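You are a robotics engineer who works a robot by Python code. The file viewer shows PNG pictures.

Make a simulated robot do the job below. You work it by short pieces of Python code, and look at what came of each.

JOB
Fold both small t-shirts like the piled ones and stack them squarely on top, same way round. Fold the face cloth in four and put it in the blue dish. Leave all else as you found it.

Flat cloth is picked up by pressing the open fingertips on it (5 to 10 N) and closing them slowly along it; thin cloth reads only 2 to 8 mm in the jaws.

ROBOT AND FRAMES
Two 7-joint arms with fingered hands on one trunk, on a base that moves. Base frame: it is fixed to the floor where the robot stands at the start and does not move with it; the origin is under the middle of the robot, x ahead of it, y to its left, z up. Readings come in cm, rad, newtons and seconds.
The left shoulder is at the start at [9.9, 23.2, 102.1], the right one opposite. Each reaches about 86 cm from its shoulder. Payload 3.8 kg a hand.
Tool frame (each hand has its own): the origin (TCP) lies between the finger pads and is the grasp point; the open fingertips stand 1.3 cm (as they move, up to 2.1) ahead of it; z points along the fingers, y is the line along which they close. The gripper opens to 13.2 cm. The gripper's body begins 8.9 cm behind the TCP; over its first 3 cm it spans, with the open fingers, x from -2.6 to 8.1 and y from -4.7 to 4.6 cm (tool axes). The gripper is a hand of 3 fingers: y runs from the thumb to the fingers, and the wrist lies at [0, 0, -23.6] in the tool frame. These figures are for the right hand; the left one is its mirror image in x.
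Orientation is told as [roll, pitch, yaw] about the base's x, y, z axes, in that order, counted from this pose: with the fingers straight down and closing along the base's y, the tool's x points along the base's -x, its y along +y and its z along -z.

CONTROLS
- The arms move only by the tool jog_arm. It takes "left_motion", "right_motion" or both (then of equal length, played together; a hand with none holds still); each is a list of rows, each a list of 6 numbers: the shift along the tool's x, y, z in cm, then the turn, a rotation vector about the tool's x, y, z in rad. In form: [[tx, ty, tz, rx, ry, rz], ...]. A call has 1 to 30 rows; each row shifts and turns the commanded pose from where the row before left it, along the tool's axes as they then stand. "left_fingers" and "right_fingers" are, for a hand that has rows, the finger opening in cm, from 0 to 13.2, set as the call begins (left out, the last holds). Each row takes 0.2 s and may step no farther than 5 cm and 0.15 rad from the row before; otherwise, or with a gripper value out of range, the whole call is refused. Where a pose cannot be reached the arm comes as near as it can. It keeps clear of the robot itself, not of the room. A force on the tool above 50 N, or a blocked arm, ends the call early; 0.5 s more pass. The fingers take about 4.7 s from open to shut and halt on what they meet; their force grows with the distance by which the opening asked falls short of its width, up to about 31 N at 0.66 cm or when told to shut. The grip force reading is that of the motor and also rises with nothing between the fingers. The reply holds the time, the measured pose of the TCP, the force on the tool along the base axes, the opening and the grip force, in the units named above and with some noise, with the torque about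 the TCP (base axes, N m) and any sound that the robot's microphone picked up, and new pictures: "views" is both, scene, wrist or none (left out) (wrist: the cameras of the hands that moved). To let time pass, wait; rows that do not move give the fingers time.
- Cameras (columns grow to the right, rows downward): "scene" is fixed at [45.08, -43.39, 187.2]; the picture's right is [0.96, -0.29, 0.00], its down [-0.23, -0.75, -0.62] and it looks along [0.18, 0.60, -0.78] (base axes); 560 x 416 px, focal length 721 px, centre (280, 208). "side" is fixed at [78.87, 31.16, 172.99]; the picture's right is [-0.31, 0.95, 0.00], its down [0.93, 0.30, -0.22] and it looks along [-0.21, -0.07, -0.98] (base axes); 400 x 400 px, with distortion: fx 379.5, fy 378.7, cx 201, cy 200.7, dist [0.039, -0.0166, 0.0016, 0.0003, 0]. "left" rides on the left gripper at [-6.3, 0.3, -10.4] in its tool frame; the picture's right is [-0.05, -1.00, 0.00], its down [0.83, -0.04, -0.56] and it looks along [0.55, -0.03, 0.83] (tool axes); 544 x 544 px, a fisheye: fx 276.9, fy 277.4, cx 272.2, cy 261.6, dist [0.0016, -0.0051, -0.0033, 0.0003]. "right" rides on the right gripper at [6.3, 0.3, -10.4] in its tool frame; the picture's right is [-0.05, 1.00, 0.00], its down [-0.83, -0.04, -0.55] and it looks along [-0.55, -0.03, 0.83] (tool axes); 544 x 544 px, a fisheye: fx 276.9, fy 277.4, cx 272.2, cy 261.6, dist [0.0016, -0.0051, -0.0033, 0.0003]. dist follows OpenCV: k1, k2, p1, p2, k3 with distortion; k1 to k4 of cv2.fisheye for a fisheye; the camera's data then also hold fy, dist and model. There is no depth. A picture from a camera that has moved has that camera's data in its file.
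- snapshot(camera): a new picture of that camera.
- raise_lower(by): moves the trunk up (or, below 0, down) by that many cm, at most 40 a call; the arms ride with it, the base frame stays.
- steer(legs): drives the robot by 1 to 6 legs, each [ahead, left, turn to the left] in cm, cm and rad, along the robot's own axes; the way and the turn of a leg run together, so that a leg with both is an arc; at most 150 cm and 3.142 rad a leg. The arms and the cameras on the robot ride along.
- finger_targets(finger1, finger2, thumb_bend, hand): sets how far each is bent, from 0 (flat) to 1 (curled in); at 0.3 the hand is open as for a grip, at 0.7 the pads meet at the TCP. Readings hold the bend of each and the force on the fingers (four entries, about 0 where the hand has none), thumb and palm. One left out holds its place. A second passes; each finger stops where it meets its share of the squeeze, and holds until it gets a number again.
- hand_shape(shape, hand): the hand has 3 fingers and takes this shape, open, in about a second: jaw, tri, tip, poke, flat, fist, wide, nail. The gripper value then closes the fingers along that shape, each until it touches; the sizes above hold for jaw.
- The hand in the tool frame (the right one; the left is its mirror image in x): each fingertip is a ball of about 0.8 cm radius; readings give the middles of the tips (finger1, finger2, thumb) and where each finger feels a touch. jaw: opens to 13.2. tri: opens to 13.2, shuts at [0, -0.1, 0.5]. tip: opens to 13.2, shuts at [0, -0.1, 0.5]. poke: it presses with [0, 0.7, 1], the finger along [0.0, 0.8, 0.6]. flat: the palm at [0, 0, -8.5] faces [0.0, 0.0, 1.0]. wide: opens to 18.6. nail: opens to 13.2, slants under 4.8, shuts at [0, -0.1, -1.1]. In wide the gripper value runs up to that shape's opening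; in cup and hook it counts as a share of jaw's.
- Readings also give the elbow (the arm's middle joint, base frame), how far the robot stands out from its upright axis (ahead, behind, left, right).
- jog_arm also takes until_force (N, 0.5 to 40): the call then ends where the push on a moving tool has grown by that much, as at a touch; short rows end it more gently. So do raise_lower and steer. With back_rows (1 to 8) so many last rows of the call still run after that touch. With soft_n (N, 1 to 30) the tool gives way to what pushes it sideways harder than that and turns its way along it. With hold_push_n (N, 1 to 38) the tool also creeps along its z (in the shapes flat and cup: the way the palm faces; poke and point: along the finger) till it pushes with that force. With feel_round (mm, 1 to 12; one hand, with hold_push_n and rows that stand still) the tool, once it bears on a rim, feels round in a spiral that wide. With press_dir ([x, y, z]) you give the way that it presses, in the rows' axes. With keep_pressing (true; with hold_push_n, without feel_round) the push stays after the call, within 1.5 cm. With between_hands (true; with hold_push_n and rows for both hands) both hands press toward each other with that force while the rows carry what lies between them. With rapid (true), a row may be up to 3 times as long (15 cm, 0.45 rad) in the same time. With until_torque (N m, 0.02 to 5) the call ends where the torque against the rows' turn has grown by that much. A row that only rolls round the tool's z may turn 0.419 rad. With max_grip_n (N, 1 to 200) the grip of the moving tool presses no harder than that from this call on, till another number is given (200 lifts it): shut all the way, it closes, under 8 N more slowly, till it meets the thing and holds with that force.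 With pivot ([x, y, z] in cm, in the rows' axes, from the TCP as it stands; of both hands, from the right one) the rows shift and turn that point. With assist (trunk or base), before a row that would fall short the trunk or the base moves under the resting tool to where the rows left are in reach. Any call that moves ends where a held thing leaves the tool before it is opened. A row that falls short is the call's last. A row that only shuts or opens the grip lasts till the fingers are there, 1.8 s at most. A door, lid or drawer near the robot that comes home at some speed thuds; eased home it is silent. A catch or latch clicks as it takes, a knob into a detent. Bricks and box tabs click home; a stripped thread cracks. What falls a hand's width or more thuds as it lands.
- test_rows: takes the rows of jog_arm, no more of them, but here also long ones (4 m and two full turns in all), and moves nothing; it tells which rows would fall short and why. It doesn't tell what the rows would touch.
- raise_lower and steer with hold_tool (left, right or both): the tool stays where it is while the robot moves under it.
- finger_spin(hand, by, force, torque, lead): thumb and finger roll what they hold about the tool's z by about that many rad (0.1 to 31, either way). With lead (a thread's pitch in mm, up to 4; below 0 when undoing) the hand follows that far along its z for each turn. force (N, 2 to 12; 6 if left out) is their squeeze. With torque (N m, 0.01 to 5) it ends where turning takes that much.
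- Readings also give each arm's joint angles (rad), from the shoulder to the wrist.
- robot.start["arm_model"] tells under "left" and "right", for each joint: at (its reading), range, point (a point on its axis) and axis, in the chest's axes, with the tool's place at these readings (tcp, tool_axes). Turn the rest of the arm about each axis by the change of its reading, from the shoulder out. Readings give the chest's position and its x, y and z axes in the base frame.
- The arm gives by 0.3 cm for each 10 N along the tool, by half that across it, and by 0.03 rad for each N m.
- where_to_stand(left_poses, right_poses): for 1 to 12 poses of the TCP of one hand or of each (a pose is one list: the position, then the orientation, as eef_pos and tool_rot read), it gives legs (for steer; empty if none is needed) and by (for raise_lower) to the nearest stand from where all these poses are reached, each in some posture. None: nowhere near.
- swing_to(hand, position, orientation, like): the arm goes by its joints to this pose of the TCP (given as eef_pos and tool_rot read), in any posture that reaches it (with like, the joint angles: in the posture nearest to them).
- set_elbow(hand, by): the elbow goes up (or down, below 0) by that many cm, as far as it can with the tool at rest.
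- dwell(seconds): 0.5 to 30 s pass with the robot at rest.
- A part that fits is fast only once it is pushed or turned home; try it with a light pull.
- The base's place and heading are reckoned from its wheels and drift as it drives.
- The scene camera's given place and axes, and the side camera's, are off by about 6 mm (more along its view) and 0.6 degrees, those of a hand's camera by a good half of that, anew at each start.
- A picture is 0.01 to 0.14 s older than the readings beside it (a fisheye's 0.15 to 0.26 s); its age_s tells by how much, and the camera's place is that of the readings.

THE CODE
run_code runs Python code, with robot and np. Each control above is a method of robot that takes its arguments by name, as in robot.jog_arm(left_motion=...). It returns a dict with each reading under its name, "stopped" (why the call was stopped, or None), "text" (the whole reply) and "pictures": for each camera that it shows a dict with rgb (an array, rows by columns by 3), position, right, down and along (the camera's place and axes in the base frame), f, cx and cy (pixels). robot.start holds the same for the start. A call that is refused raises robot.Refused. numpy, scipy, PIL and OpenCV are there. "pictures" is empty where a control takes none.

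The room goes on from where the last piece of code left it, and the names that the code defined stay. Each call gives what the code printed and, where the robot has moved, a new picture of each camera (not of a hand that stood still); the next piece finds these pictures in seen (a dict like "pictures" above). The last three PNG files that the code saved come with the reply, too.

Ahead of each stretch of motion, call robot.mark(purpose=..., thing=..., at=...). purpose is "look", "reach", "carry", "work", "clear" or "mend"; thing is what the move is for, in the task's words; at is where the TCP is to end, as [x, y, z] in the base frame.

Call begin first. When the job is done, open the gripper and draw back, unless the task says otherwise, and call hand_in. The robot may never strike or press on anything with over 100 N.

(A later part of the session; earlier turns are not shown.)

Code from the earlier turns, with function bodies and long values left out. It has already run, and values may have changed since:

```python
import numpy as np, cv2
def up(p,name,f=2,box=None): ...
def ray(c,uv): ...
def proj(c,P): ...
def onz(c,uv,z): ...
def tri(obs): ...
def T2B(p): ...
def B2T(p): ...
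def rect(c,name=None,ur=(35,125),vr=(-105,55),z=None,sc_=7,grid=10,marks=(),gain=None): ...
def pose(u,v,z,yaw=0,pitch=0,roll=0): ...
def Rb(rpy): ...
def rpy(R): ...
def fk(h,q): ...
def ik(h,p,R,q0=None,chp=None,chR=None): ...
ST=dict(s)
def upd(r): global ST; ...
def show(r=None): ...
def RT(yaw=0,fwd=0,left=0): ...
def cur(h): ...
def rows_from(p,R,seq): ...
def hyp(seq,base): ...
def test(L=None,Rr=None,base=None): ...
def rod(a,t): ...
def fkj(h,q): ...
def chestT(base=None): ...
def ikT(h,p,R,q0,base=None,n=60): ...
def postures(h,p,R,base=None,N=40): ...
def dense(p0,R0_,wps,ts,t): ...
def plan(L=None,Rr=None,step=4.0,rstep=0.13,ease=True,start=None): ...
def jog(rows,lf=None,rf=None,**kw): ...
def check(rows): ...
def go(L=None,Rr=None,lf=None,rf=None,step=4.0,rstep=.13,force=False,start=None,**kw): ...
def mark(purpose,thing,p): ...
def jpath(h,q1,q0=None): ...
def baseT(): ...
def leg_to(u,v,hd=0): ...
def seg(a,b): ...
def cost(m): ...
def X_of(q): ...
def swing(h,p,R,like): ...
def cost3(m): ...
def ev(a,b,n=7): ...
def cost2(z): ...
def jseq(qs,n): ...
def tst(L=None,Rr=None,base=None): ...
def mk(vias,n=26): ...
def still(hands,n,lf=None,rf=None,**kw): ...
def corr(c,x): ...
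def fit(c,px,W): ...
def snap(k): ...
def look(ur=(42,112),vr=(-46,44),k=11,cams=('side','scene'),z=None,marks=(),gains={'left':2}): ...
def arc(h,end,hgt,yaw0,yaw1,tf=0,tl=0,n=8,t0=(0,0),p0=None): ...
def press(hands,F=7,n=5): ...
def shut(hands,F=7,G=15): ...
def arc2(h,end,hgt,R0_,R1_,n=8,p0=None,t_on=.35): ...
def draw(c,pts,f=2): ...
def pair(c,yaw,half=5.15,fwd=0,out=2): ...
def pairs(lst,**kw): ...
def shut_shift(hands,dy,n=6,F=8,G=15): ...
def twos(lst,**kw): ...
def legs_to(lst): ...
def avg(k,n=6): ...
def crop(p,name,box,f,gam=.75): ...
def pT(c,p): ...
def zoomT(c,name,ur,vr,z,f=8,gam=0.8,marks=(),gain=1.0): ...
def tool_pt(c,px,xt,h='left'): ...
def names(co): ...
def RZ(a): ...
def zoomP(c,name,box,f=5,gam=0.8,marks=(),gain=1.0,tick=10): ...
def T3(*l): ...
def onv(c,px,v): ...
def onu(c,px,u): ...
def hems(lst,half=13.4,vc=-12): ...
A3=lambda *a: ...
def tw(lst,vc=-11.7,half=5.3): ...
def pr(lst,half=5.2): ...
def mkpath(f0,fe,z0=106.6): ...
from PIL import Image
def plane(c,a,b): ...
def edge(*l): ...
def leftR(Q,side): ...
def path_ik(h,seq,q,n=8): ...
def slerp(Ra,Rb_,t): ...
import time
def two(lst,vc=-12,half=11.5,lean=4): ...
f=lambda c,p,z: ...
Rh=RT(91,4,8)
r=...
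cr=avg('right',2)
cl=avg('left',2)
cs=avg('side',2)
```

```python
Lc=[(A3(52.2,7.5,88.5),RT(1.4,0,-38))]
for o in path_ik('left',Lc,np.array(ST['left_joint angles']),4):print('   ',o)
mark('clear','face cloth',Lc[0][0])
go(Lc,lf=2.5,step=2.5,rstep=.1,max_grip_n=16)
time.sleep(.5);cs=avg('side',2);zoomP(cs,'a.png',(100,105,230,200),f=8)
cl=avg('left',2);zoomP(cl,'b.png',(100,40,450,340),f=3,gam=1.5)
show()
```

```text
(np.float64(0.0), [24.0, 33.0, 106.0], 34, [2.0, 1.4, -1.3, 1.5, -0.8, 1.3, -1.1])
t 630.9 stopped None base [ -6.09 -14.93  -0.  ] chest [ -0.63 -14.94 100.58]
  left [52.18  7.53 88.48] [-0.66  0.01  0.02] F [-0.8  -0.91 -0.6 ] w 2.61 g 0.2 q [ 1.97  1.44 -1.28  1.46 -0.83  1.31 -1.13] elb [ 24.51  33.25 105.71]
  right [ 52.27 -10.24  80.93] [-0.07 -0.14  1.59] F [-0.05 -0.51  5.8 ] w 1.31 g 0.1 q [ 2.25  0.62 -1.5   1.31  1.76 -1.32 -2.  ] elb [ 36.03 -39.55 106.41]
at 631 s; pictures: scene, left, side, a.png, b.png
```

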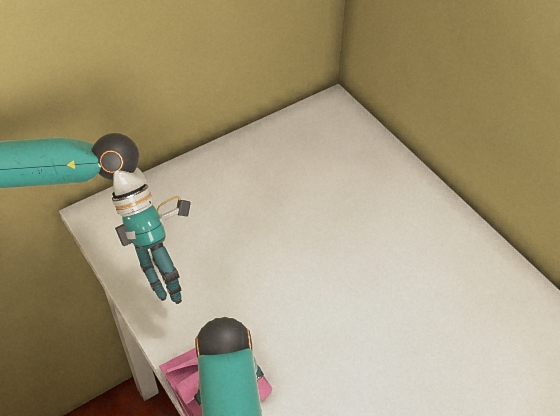

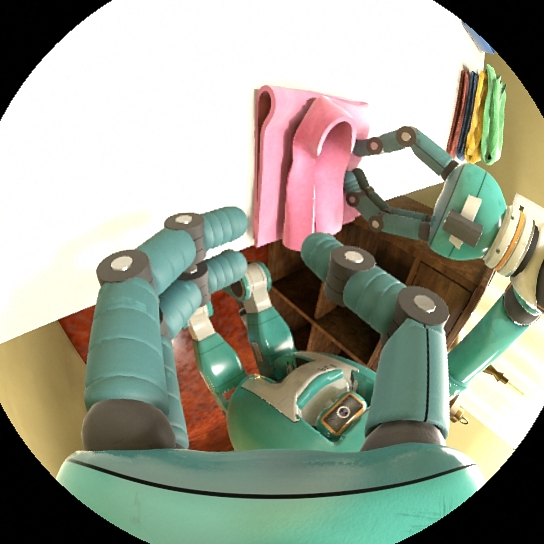

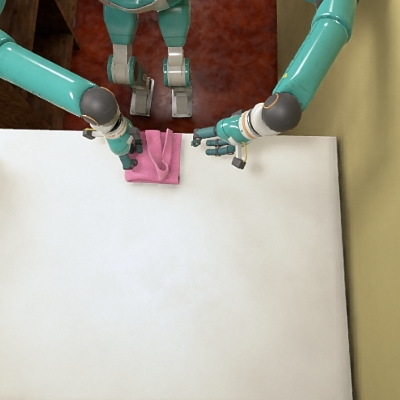

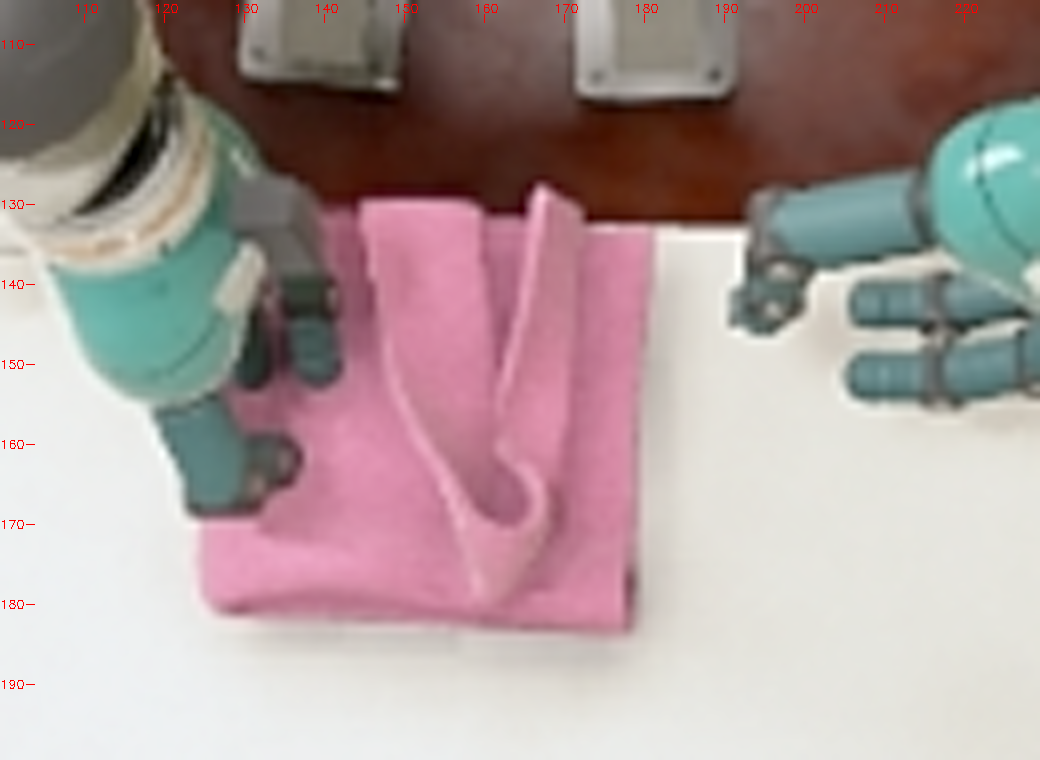

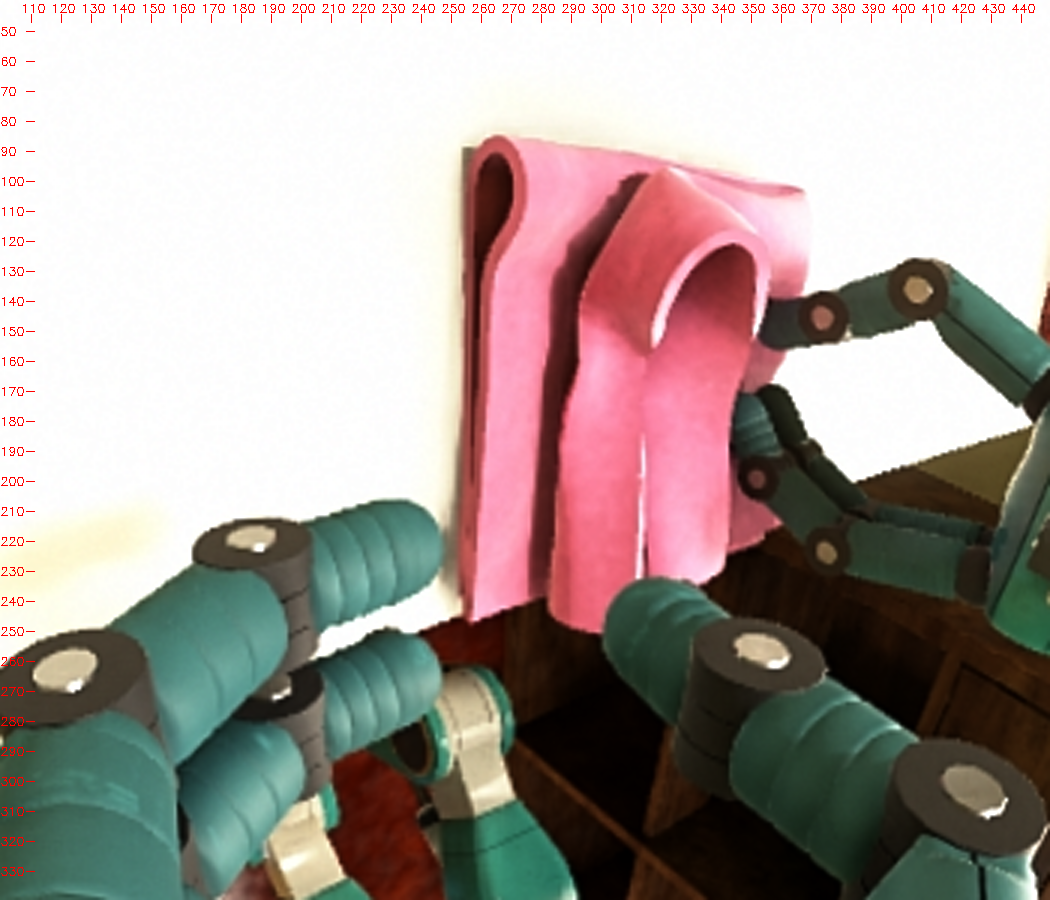

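```python
Rs=[(A3(51.9,-10.1,81.9),Rh),(A3(51.3,-8.5,81.95),Rh),(A3(51.3,-1.2,81.95),Rh)]
r=tst(None,Rs);print(r)
mark('work','face cloth, unroll the end',Rs[-1][0])
go(None,Rs,rf=2.6,step=.8,rstep=.05,until_force=8);show()
time.sleep(.5);cs=avg('side',2);zoomP(cs,'a.png',(100,105,230,200),f=8)
cl=avg('left',2);zoomP(cl,'b.png',(200,40,450,300),f=4,gam=1.5)
cr=avg('right',2);zoomP(cr,'c.png',(100,40,460,340),f=3,gam=1.2)
```

```text
['every row is in reach']
t 635.3 stopped None base [ -6.04 -14.92  -0.  ] chest [ -0.58 -14.92 100.57]
  left [52.2   7.54 88.52] [-0.66  0.01  0.02] F [-0.67 -0.84 -0.8 ] w 2.61 g 0.0 q [ 1.97  1.44 -1.28  1.46 -0.83  1.31 -1.13] elb [ 24.4  33.3 105.7]
  right [51.33 -1.24 81.68] [-0.07 -0.14  1.59] F [-0.48  0.14  0.  ] w 2.67 g 0.1 q [ 2.3   0.36 -1.48  1.04  1.77 -1.36 -1.99] elb [ 35.22 -30.75 105.99]
at 636 s; pictures: scene, right, side, a.png, b.png, c.png
```

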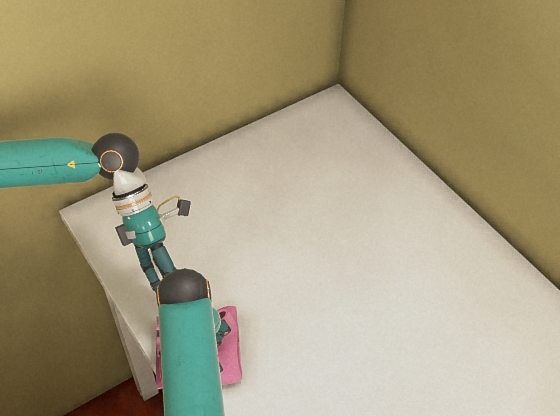

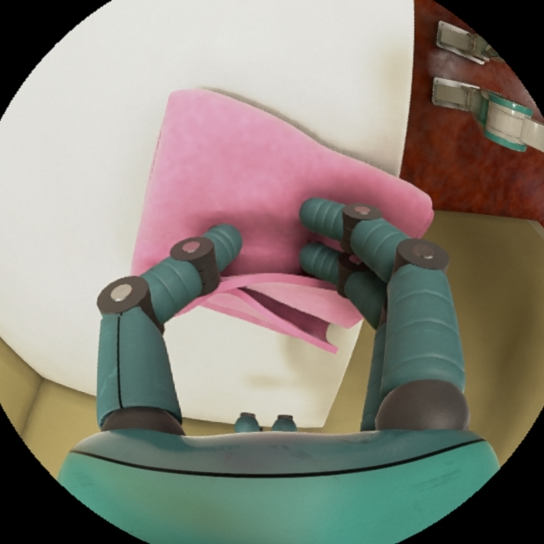

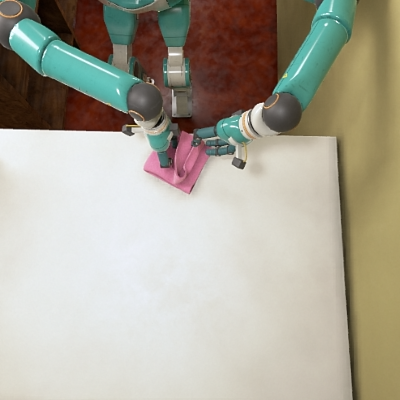

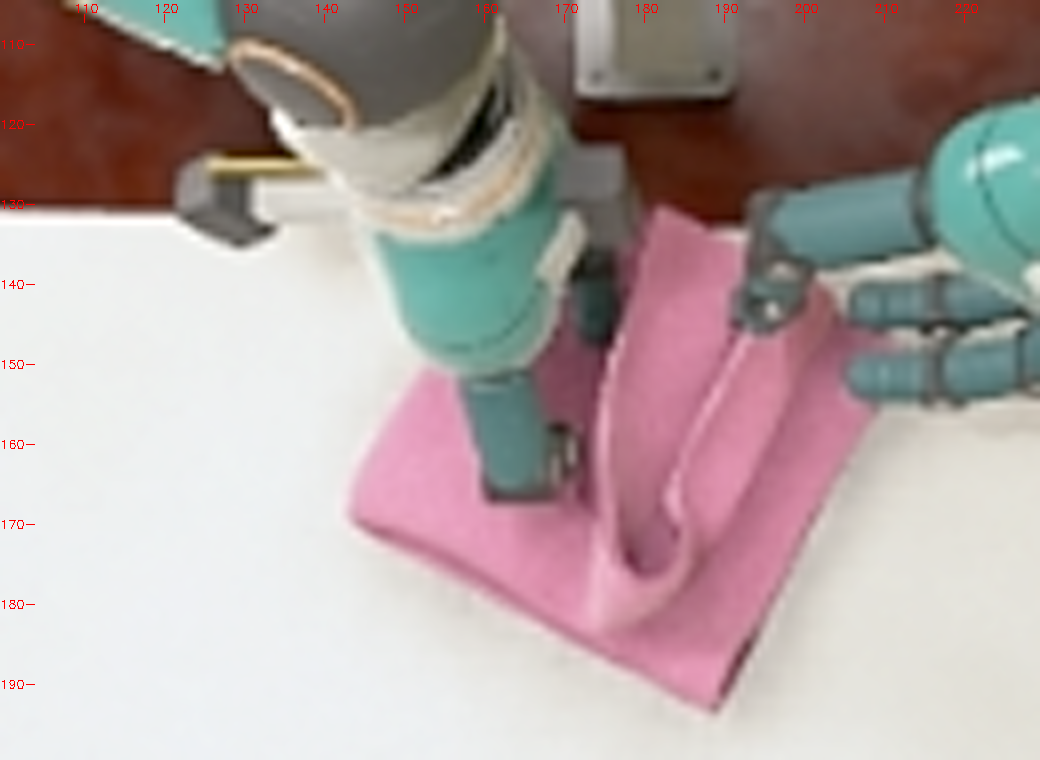

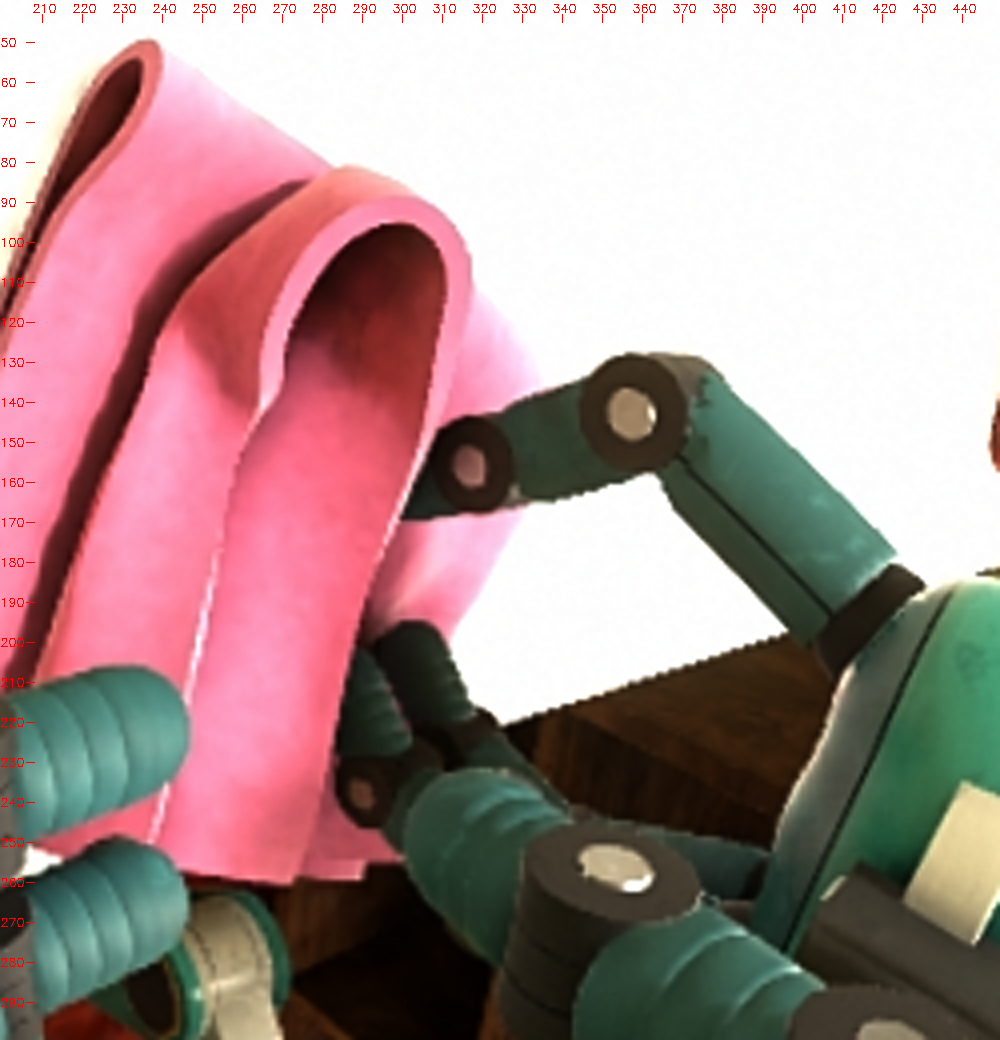

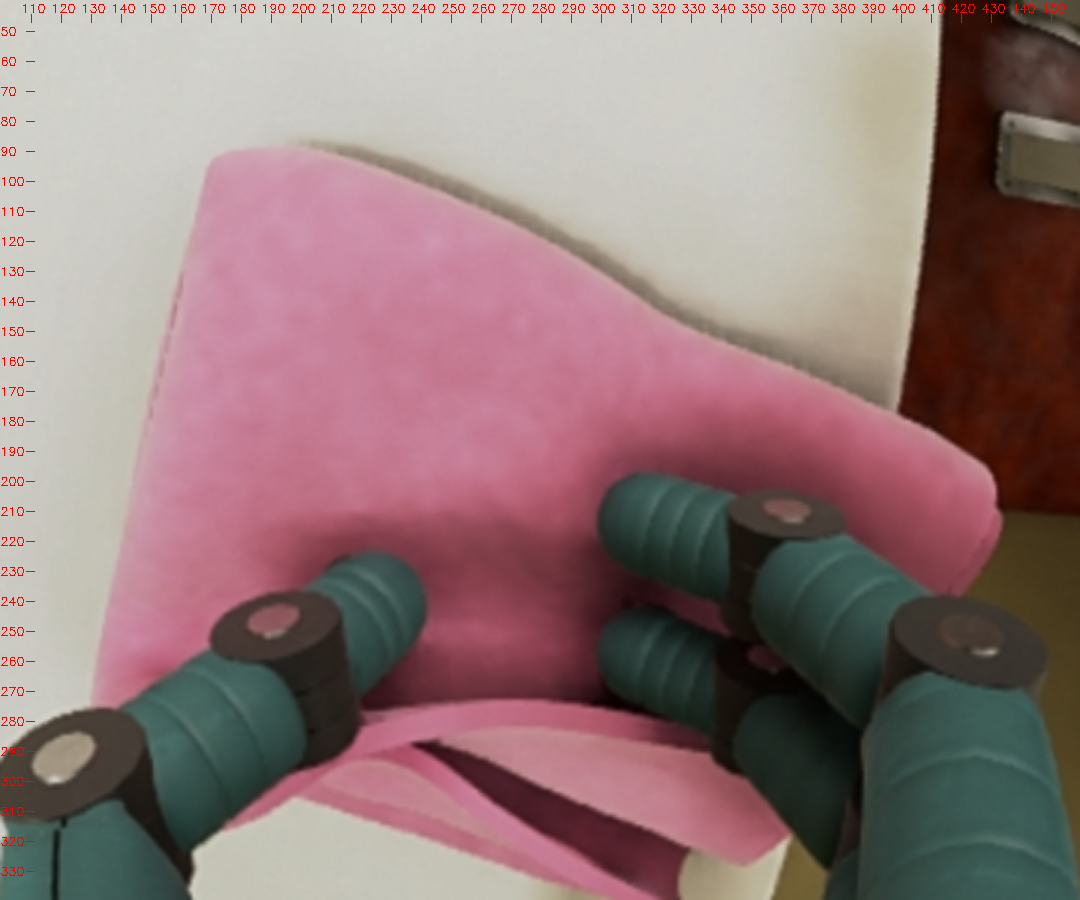

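```python
FR=f(cs,(143.5,169),79.8);FL=f(cs,(189,193),79.2);NL=f(cs,(210,154),79.0);print(FR,FL,NL)
a=(FL-FR)*[1,1,0];a/=np.linalg.norm(a);b=A3(a[1],-a[0],0);print('a',a,np.degrees(np.arctan2(a[0],a[1])))
ab=lambda p:A3((p-FR)@a,(p-FR)@b,p[2]).round(1)
for nm,l in (('inner near corner',((cs,(181.5,130.3)),(cl,(272,260)))),('inner edge',((cs,(174,155)),(cl,(293,185)))),('apex far',((cs,(179,177)),(cl,(300,90)))),('far kink',((cs,(175,183)),(cl,(286,81))))):
    p,e=T3(*l);print(nm,p,e,ab(p))
print('NR',f(cr,(430,200),79.8),ab(f(cr,(430,200),79.8)),'FL',ab(FL),'NL',ab(NL))
p,R=cur('right');print([ab(p+R@np.array(t)) for t in ST['right_fingertips']])
rect(cs,'a.png',(38,68),(-16,14),80.5,30,2.5);
```

```text
[55.6 -7.9 79.8] [61.5  3.8 79.2] [51.  9. 79.]
a [ 0.45  0.89 -0.  ] 26.760599153348846
inner near corner [45.8  1.6 81.8] [[-0.0, 0.1], [-0.0, 0.1]] [  4.1 -13.   81.8]
inner edge [52.1 -0.1 81.5] [[0.1, -0.6], [-0.1, -2.1]] [ 5.4 -6.6 81.5]
apex far [58.9  1.5 83.2] [[0.5, 1.3], [2.0, 4.8]] [ 9.9 -1.3 83.2]
far kink [59.6  0.4 80.5] [[0.5, 1.1], [1.7, 3.6]] [ 9.2 -0.2 80.5]
NR [43.7 -3.  79.8] [ -1.  -12.8  79.8] FL [13.1 -0.  79.2] NL [ 13.  -11.7  79. ]
[array([ 2.1, -8.1, 80.8]), array([ 4.1, -9.2, 81.2]), array([ 5. , -4.8, 81.4])]
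at 636 s; pictures: a.png
```

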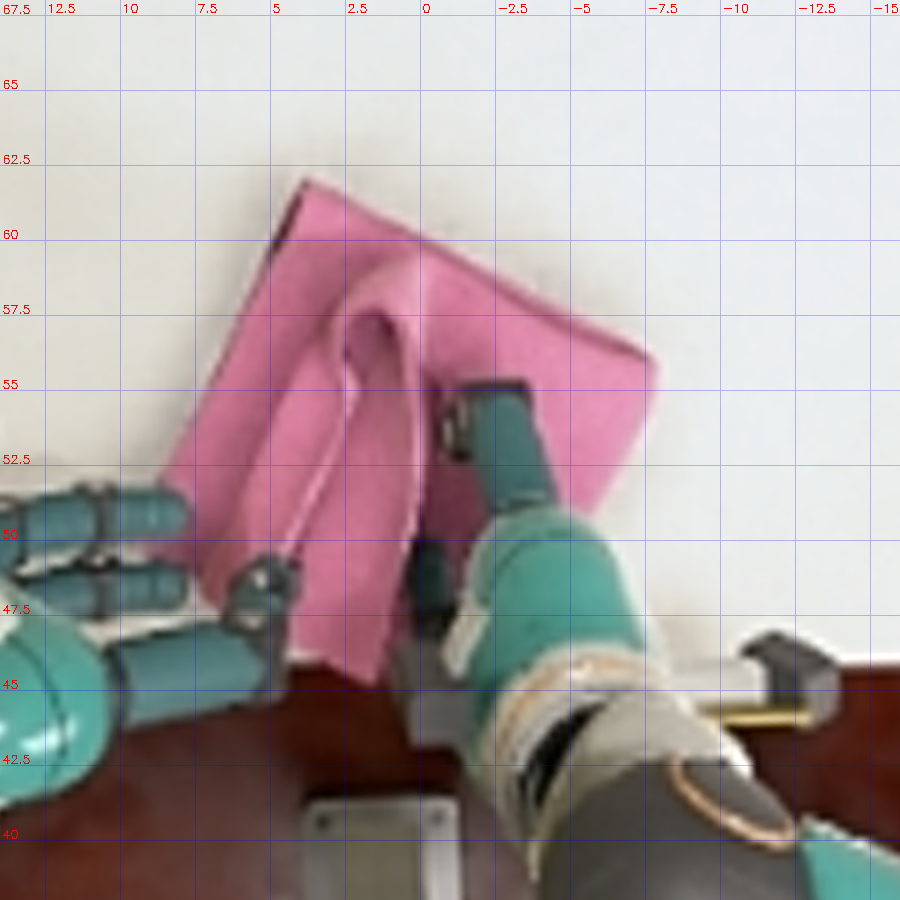

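```python
A_=rect(cr,None,(40,66),(-14,12),80.0,20,5,marks=[FR,FL,NL]);B_=rect(cl,None,(40,66),(-14,12),79.3,20,5,gain=1.5,marks=[FR,FL,NL])
Image.fromarray(np.hstack([A_,B_])).save('a.png')
PA=lambda a_,b_,z,off=(0,0):A3(FR[0]+off[0],FR[1]+off[1],0)+a*a_+b*b_+A3(0,0,z)
Za=RZ(-26.8)
Rh2=Za@RT(90,0,10);Rl2=Za@RT(0,0,0)
Rs=[(PA(3.5,-6.5,84),Rh),(PA(2.2,-3.3,83.5),Rh2),(PA(2.2,-3.3,81),Rh2)]
print(tst(None,Rs))
Ls=[(PA(10,-10.3,88),Rl2),(PA(8.75,-10.3,81.8),Rl2),(PA(18,-10.3,81.8),Rl2)]
print(tst(Ls))
for o in path_ik('left',Ls,np.array(ST['left_joint angles']),4):print('   ',o)
```

```text
['every row is in reach']
['every row is in reach']
    (np.float64(0.0), [30.0, 27.0, 109.0], 32, [2.2, 1.2, -1.4, 1.6, -1.3, 1.6, -1.2])
    (np.float64(0.0), [30.0, 27.0, 107.0], 27, [2.1, 1.2, -1.5, 1.6, -1.4, 1.5, -1.1])
    (np.float64(0.0), [29.0, 28.0, 106.0], 28, [2.1, 1.2, -1.5, 1.4, -1.4, 1.5, -1.4])
at 636 s; pictures: scene, side, a.png
```

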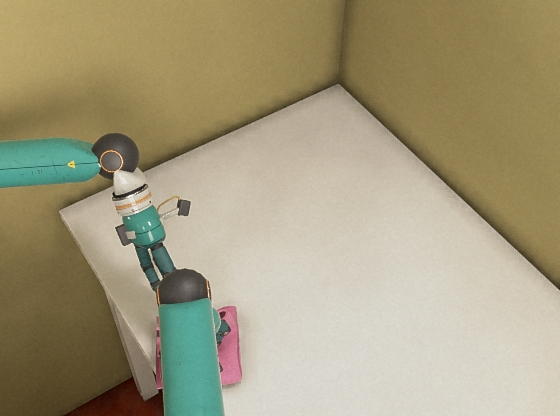

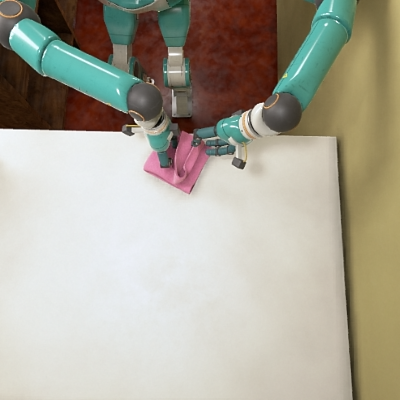

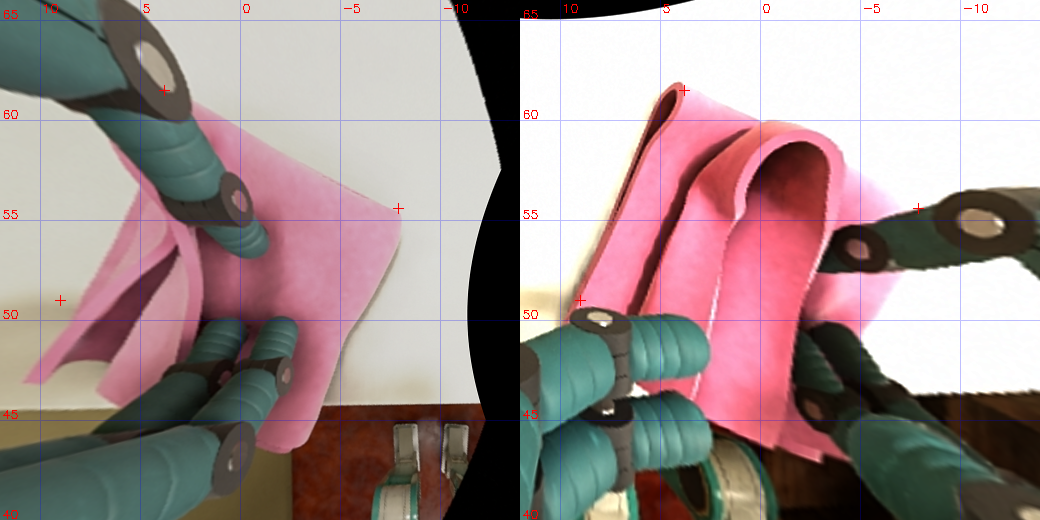

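```python
oL=(.3,.3);oR=(-.1,0)
Rs=[(PA(3.5,-6.7,83.6,oR),Rh),(PA(2.2,-3.3,83.4,oR),Rh2)]
Ls=[(A3(52.4,9,89),RT(-6,0,-26)),(PA(15,-10.3,89,oL),Rl2)]
mark('mend','face cloth, pin it',PA(2.2,-3.3,81,oR))
go(Ls,Rs,lf=10,rf=1.3,step=1.5,rstep=.1)
go(None,[(PA(2.2,-3.3,81.4,oR),Rh2)],step=1.0,until_force=5)
r=still(['right'],4,hold_push_n=7,keep_pressing=True)
if r['right_wrist_force'][2]<3.5: r=still(['right'],3,hold_push_n=7,keep_pressing=True)
show()
time.sleep(.3);cs=avg('side',2);cl=avg('left',2)
rect(cs,'a.png',(38,68),(-16,14),80.5,30,2.5,marks=[FR,FL,NL,PA(2.9,-10.3,81)]);print(ST['left_fingertips'])
zoomP(cl,'b.png',(250,40,500,320),f=4,gam=1.4,marks=[PA(2.9,-10.3,81,oL)])
```

```text
t 641.1 stopped None base [ -6.11 -14.94  -0.  ] chest [ -0.65 -14.95 100.78]
  left [53.37 10.39 88.98] [ 0.   -0.   -0.47] F [ 0.18 -1.83  0.1 ] w 9.98 g 0.0 q [ 2.2   1.23 -1.39  1.44 -1.35  1.67 -1.32] elb [ 29.17  27.56 109.11]
  right [53.58 -4.41 80.92] [ 0.   -0.18  1.1 ] F [-0.55 -0.78  4.8 ] w 1.3 g 0.1 q [ 2.26  0.43 -1.48  1.06  1.76 -1.33 -1.57] elb [ 35.9  -33.45 105.49]
[[-1.25, 5.82, 0.53], [1.21, 5.88, 0.56], [-0.03, -5.9, 0.38]]
at 641 s; pictures: scene, right, left, side, a.png, b.png
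```

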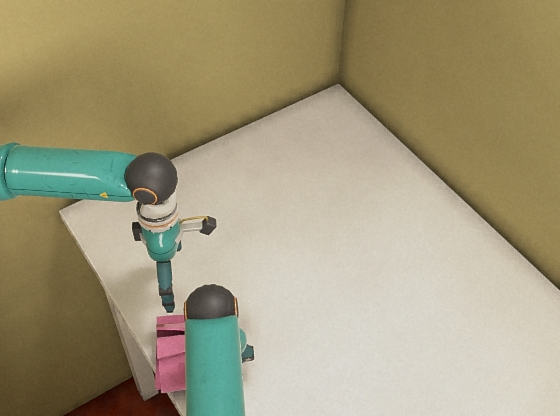

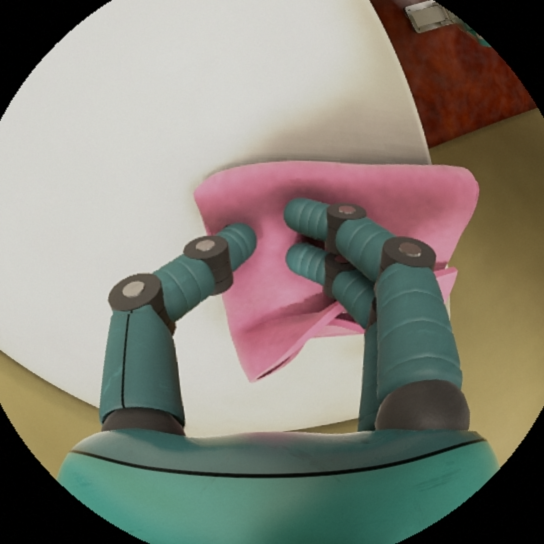

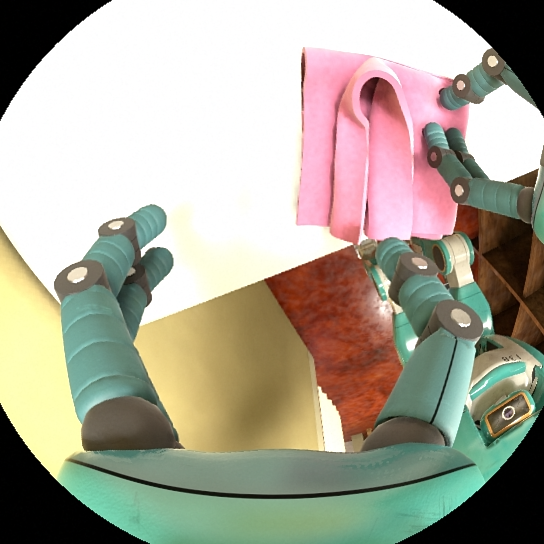

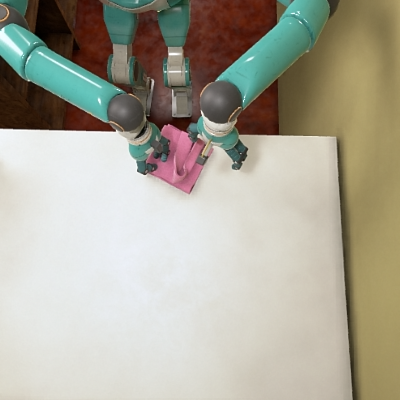

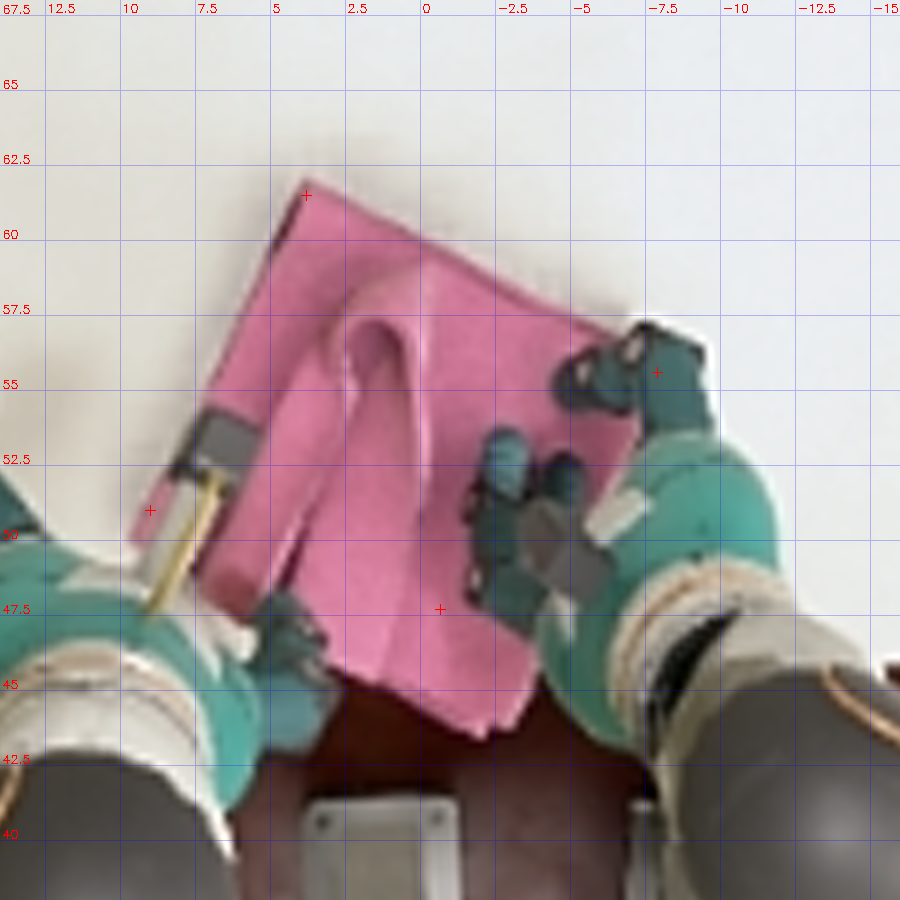

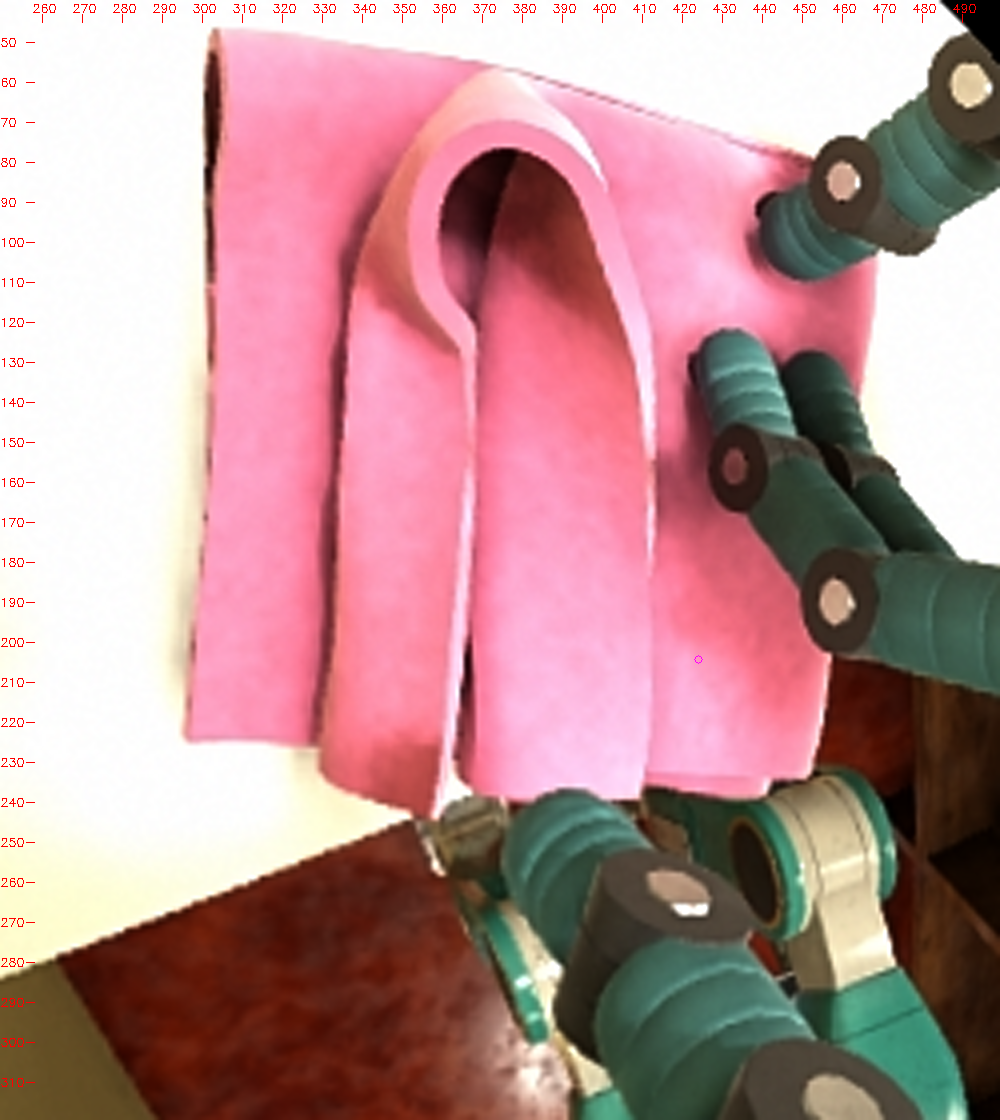

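```python
Ls=[(PA(9.6,-10.3,87,oL),Rl2),(PA(8.7,-10.3,85,oL),Rl2),(PA(8.7,-10.3,81.45,oL),Rl2)]
mark('mend','face cloth, unroll the end',Ls[-1][0])
r=go(Ls,step=1.6,until_force=6);show()
cl=snap('left');zoomP(cl,'a.png',(150,20,540,360),f=2.5,gam=1.4)
if not r['stopped']:
    Ls=[(PA(13.5,-10.3,81.5,oL),Rl2),(PA(18.2,-10.0,81.6,oL),Rl2)]
    mark('mend','face cloth, unroll the end',Ls[-1][0])
    go(Ls,step=.7,until_force=6);show()
time.sleep(.5);cs=avg('side',2);cl=avg('left',2);cr=avg('right',2)
rect(cs,'b.png',(38,68),(-16,14),80.5,30,2.5,marks=[FR,FL,NL])
zoomP(cl,'c.png',(250,20,540,340),f=3,gam=1.4)
```

```text
t 646.2 stopped None base [ -6.1  -14.95  -0.  ] chest [ -0.64 -14.96 100.72]
  left [50.62  4.78 81.4 ] [ 0.   -0.   -0.47] F [ 0.24 -1.64  0.3 ] w 9.98 g 0.0 q [ 2.11  1.18 -1.43  1.64 -1.41  1.51 -1.11] elb [ 30.38  26.68 106.48]
  right [53.61 -4.42 80.87] [ 0.   -0.18  1.1 ] F [-0.13 -0.79  6.5 ] w 1.31 g 0.1 q [ 2.26  0.43 -1.48  1.07  1.76 -1.33 -1.56] elb [ 35.9  -33.43 105.39]
t 650.4 stopped None base [ -6.11 -14.94  -0.  ] chest [ -0.65 -14.95 100.74]
  left [55.16 13.11 81.61] [-0.01  0.01 -0.47] F [ 0.09 -1.8   0.4 ] w 9.98 g 0.1 q [ 2.09  1.22 -1.45  1.38 -1.39  1.53 -1.42] elb [ 29.51  27.99 106.2 ]
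  right [53.6  -4.42 80.87] [ 0.   -0.18  1.1 ] F [-0.26 -0.86  6.8 ] w 1.3 g 0.2 q [ 2.26  0.43 -1.48  1.07  1.76 -1.33 -1.57] elb [ 35.89 -33.46 105.51]
at 650 s; pictures: scene, left, side, a.png, b.png, c.png
```

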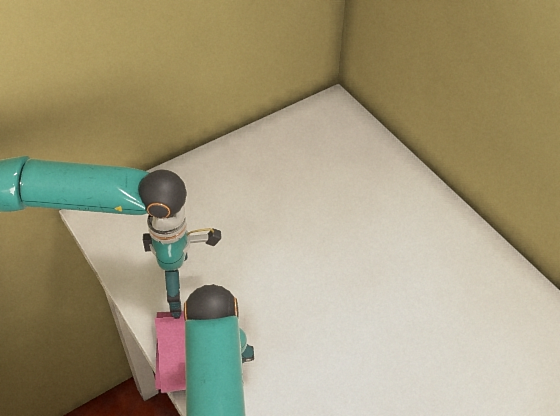

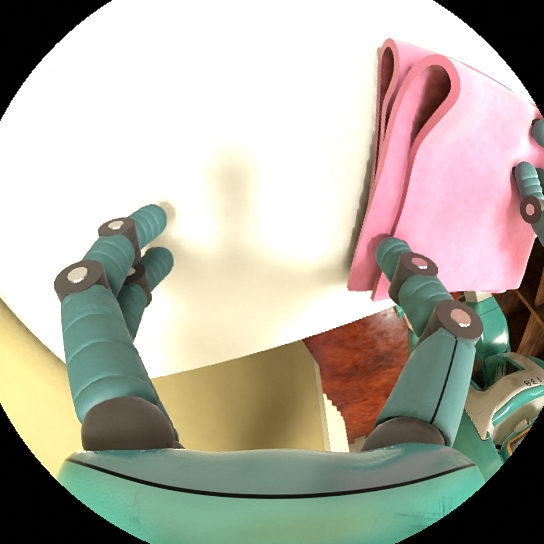

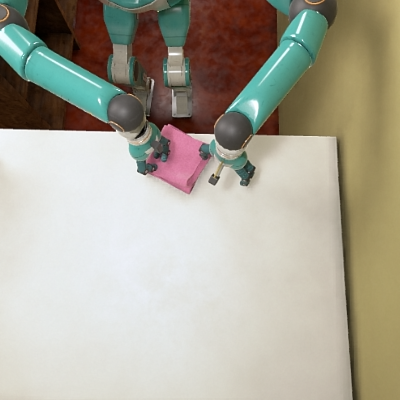

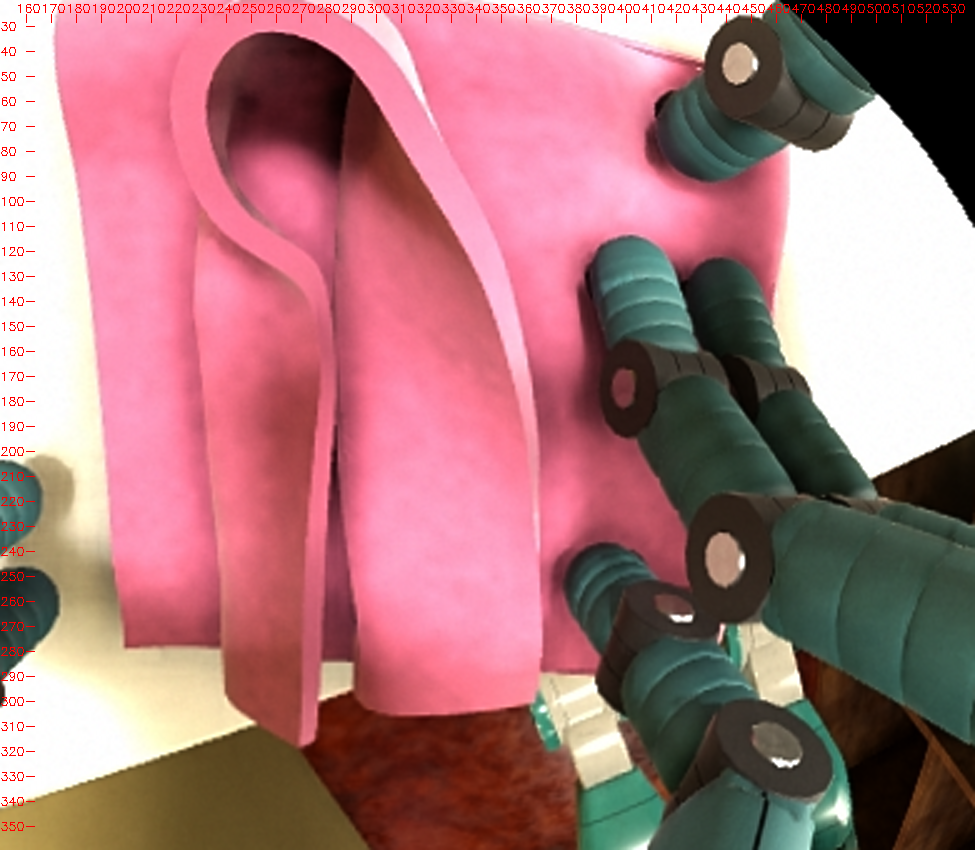

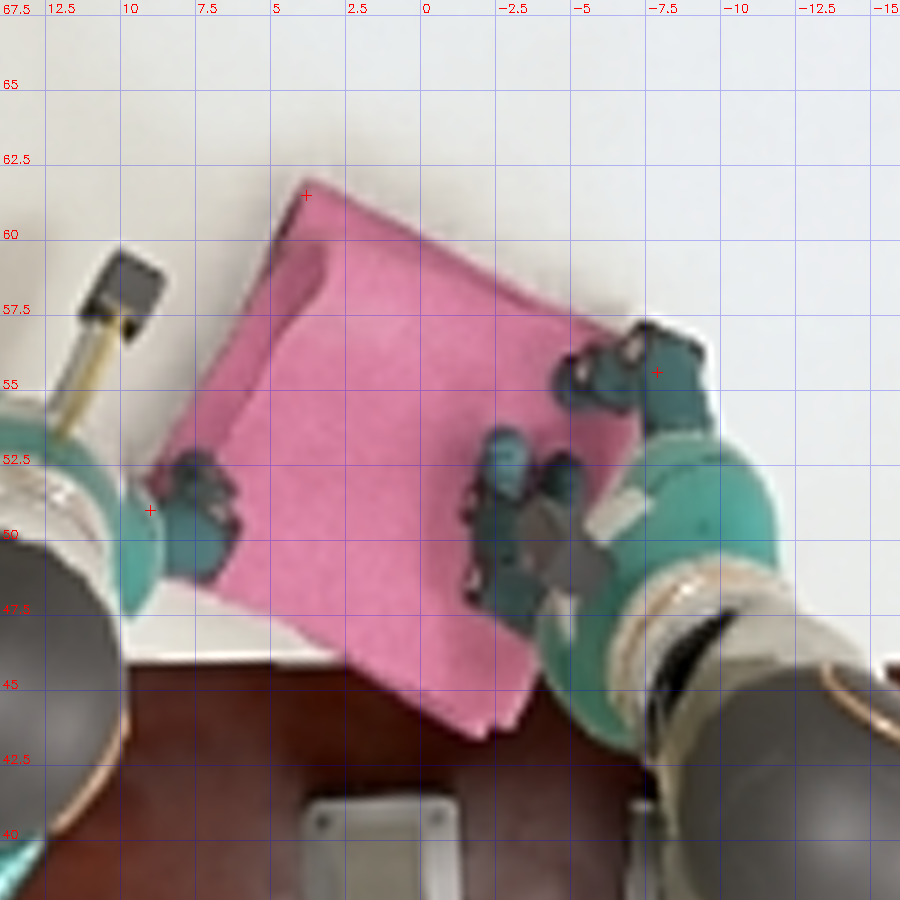

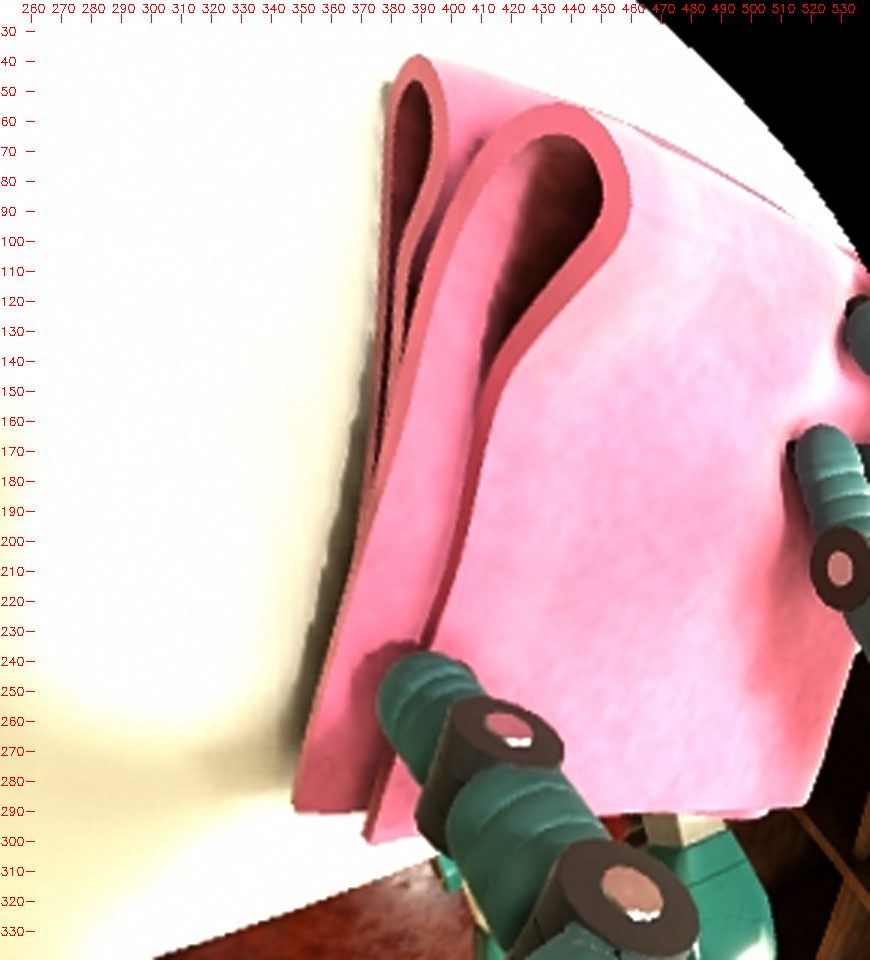

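```python
Lc=[(PA(19,-10,85,oL),Rl2),(A3(53,15,95),RT(-20,5,-10))]
mark('clear','face cloth',Lc[-1][0]);go(Lc,step=3,rstep=.1);show()
Rsl=[(A3(52.5,-8.4,80.87),RT(90,0,10))]
seq=Rsl+[(A3(51,-8,88),RT(90,10,8)),(A3(41,-4,86),RT(90,55,0)),(A3(38.5,-4,80),RT(90,75,0)),(A3(44,-4,79.3),RT(90,75,0)),(A3(44,-4,82),RT(90,72,0)),(A3(50,-6,95),RT(90,45,0))]
for bs in (None,(-9,-15,0),(-11,-13,0)):
    print(bs,tst(None,seq,base=bs))
seq2=[(p,RZ(15)@R) if i>1 else (p,R) for i,(p,R) in enumerate(seq)];print(tst(None,seq2))
for o in path_ik('right',seq,np.array(ST['right_joint angles']),4):print('   ',o)
```

```text
t 652.6 stopped None base [ -6.13 -14.95  -0.  ] chest [ -0.67 -14.96 100.75]
  left [53.03 14.98 95.01] [-0.13 -0.14 -0.34] F [-0.38 -1.97 -0.2 ] w 9.98 g 0.0 q [ 2.22  1.41 -1.29  1.42 -1.25  1.66 -1.36] elb [ 25.05  31.53 110.18]
  right [53.61 -4.4  80.87] [ 0.   -0.18  1.1 ] F [-0.78 -1.54  7.4 ] w 1.25 g 0.1 q [ 2.26  0.43 -1.48  1.06  1.76 -1.33 -1.57] elb [ 35.89 -33.45 105.4 ]
None ['every row is in reach']
(-9, -15, 0) ['every row is in reach']
(-11, -13, 0) ['every row is in reach']
['every row is in reach']
    (np.float64(0.0), [36.0, -38.0, 105.0], -35, [2.2, 0.6, -1.4, 1.2, 1.8, -1.4, -2.1])
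    (np.float64(0.0), [35.0, -39.0, 110.0], -38, [2.4, 0.6, -1.4, 1.4, 1.7, -1.4, -1.9])
    (np.float64(0.0), [32.0, -28.0, 115.0], -28, [2.6, 0.3, -1.7, 2.0, 1.0, -1.6, -0.8])
    (np.float64(0.0), [29.0, -19.0, 108.0], -19, [2.5, -0.0, -2.0, 2.0, 0.8, -1.9, -0.5])
    (np.float64(0.0), [31.0, -21.0, 108.0], -20, [2.5, 0.0, -2.1, 1.9, 0.7, -1.7, -0.5])
    (np.float64(0.0), [31.0, -22.0, 111.0], -21, [2.6, 0.1, -2.0, 1.9, 0.8, -1.7, -0.6])
    (np.float64(0.0), [31.0, -35.0, 120.0], -26, [2.7, 0.6, -1.7, 1.7, 1.3, -1.3, -1.3])
at 653 s; pictures: scene, left, side
```

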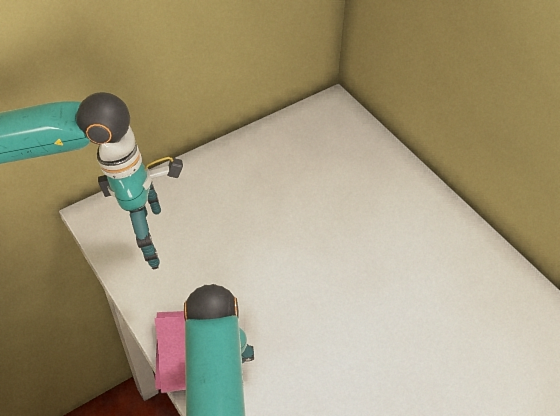

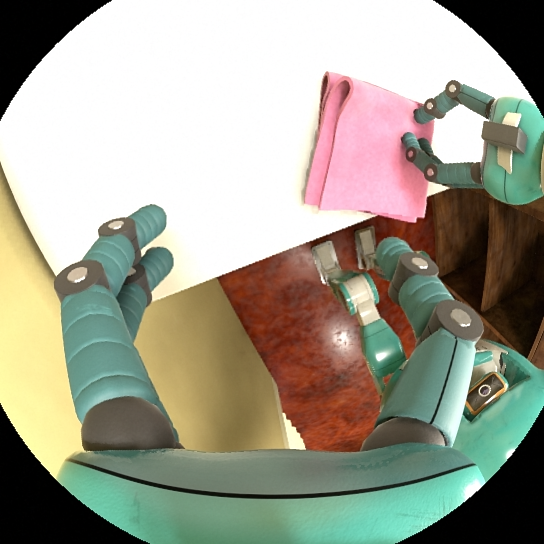

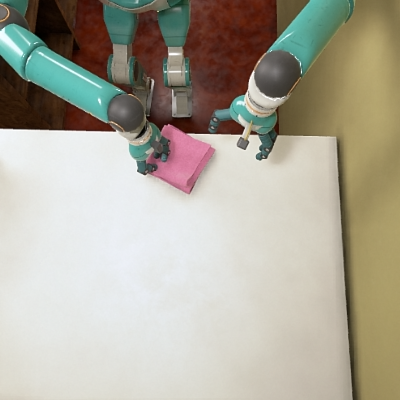

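```python
p,R=cur('right')
Rsl=[(A3(51.9,-7.0,p[2]),RZ(26.5)@R)]
mark('work','face cloth, slide to the edge',Rsl[0][0])
go(None,Rsl,step=.5,rstep=.06,hold_push_n=6);show()
time.sleep(.5);cs=avg('side',2);cl=avg('left',2);cr=avg('right',2)
rect(cs,'a.png',(36,64),(-16,12),80,30,2.5)
zoomP(cl,'b.png',(290,50,520,280),f=4,gam=1.4)
zoomP(cr,'c.png',(130,120,540,440),f=2.5,gam=1.2)
```

```text
t 654.6 stopped None base [ -6.11 -14.91  -0.  ] chest [ -0.65 -14.91 100.75]
  left [53.04 15.07 94.94] [-0.13 -0.14 -0.34] F [-0.27 -1.59 -0.6 ] w 9.98 g 0.1 q [ 2.21  1.41 -1.29  1.42 -1.25  1.66 -1.36] elb [ 25.05  31.53 110.18]
  right [51.89 -6.79 80.86] [ 0.   -0.18  1.56] F [1.38 2.51 7.9 ] w 1.34 g 0.1 q [ 2.21  0.52 -1.41  1.16  1.78 -1.38 -2.02] elb [ 36.31 -36.58 104.6 ]
at 655 s; pictures: scene, right, side, a.png, b.png, c.png
```

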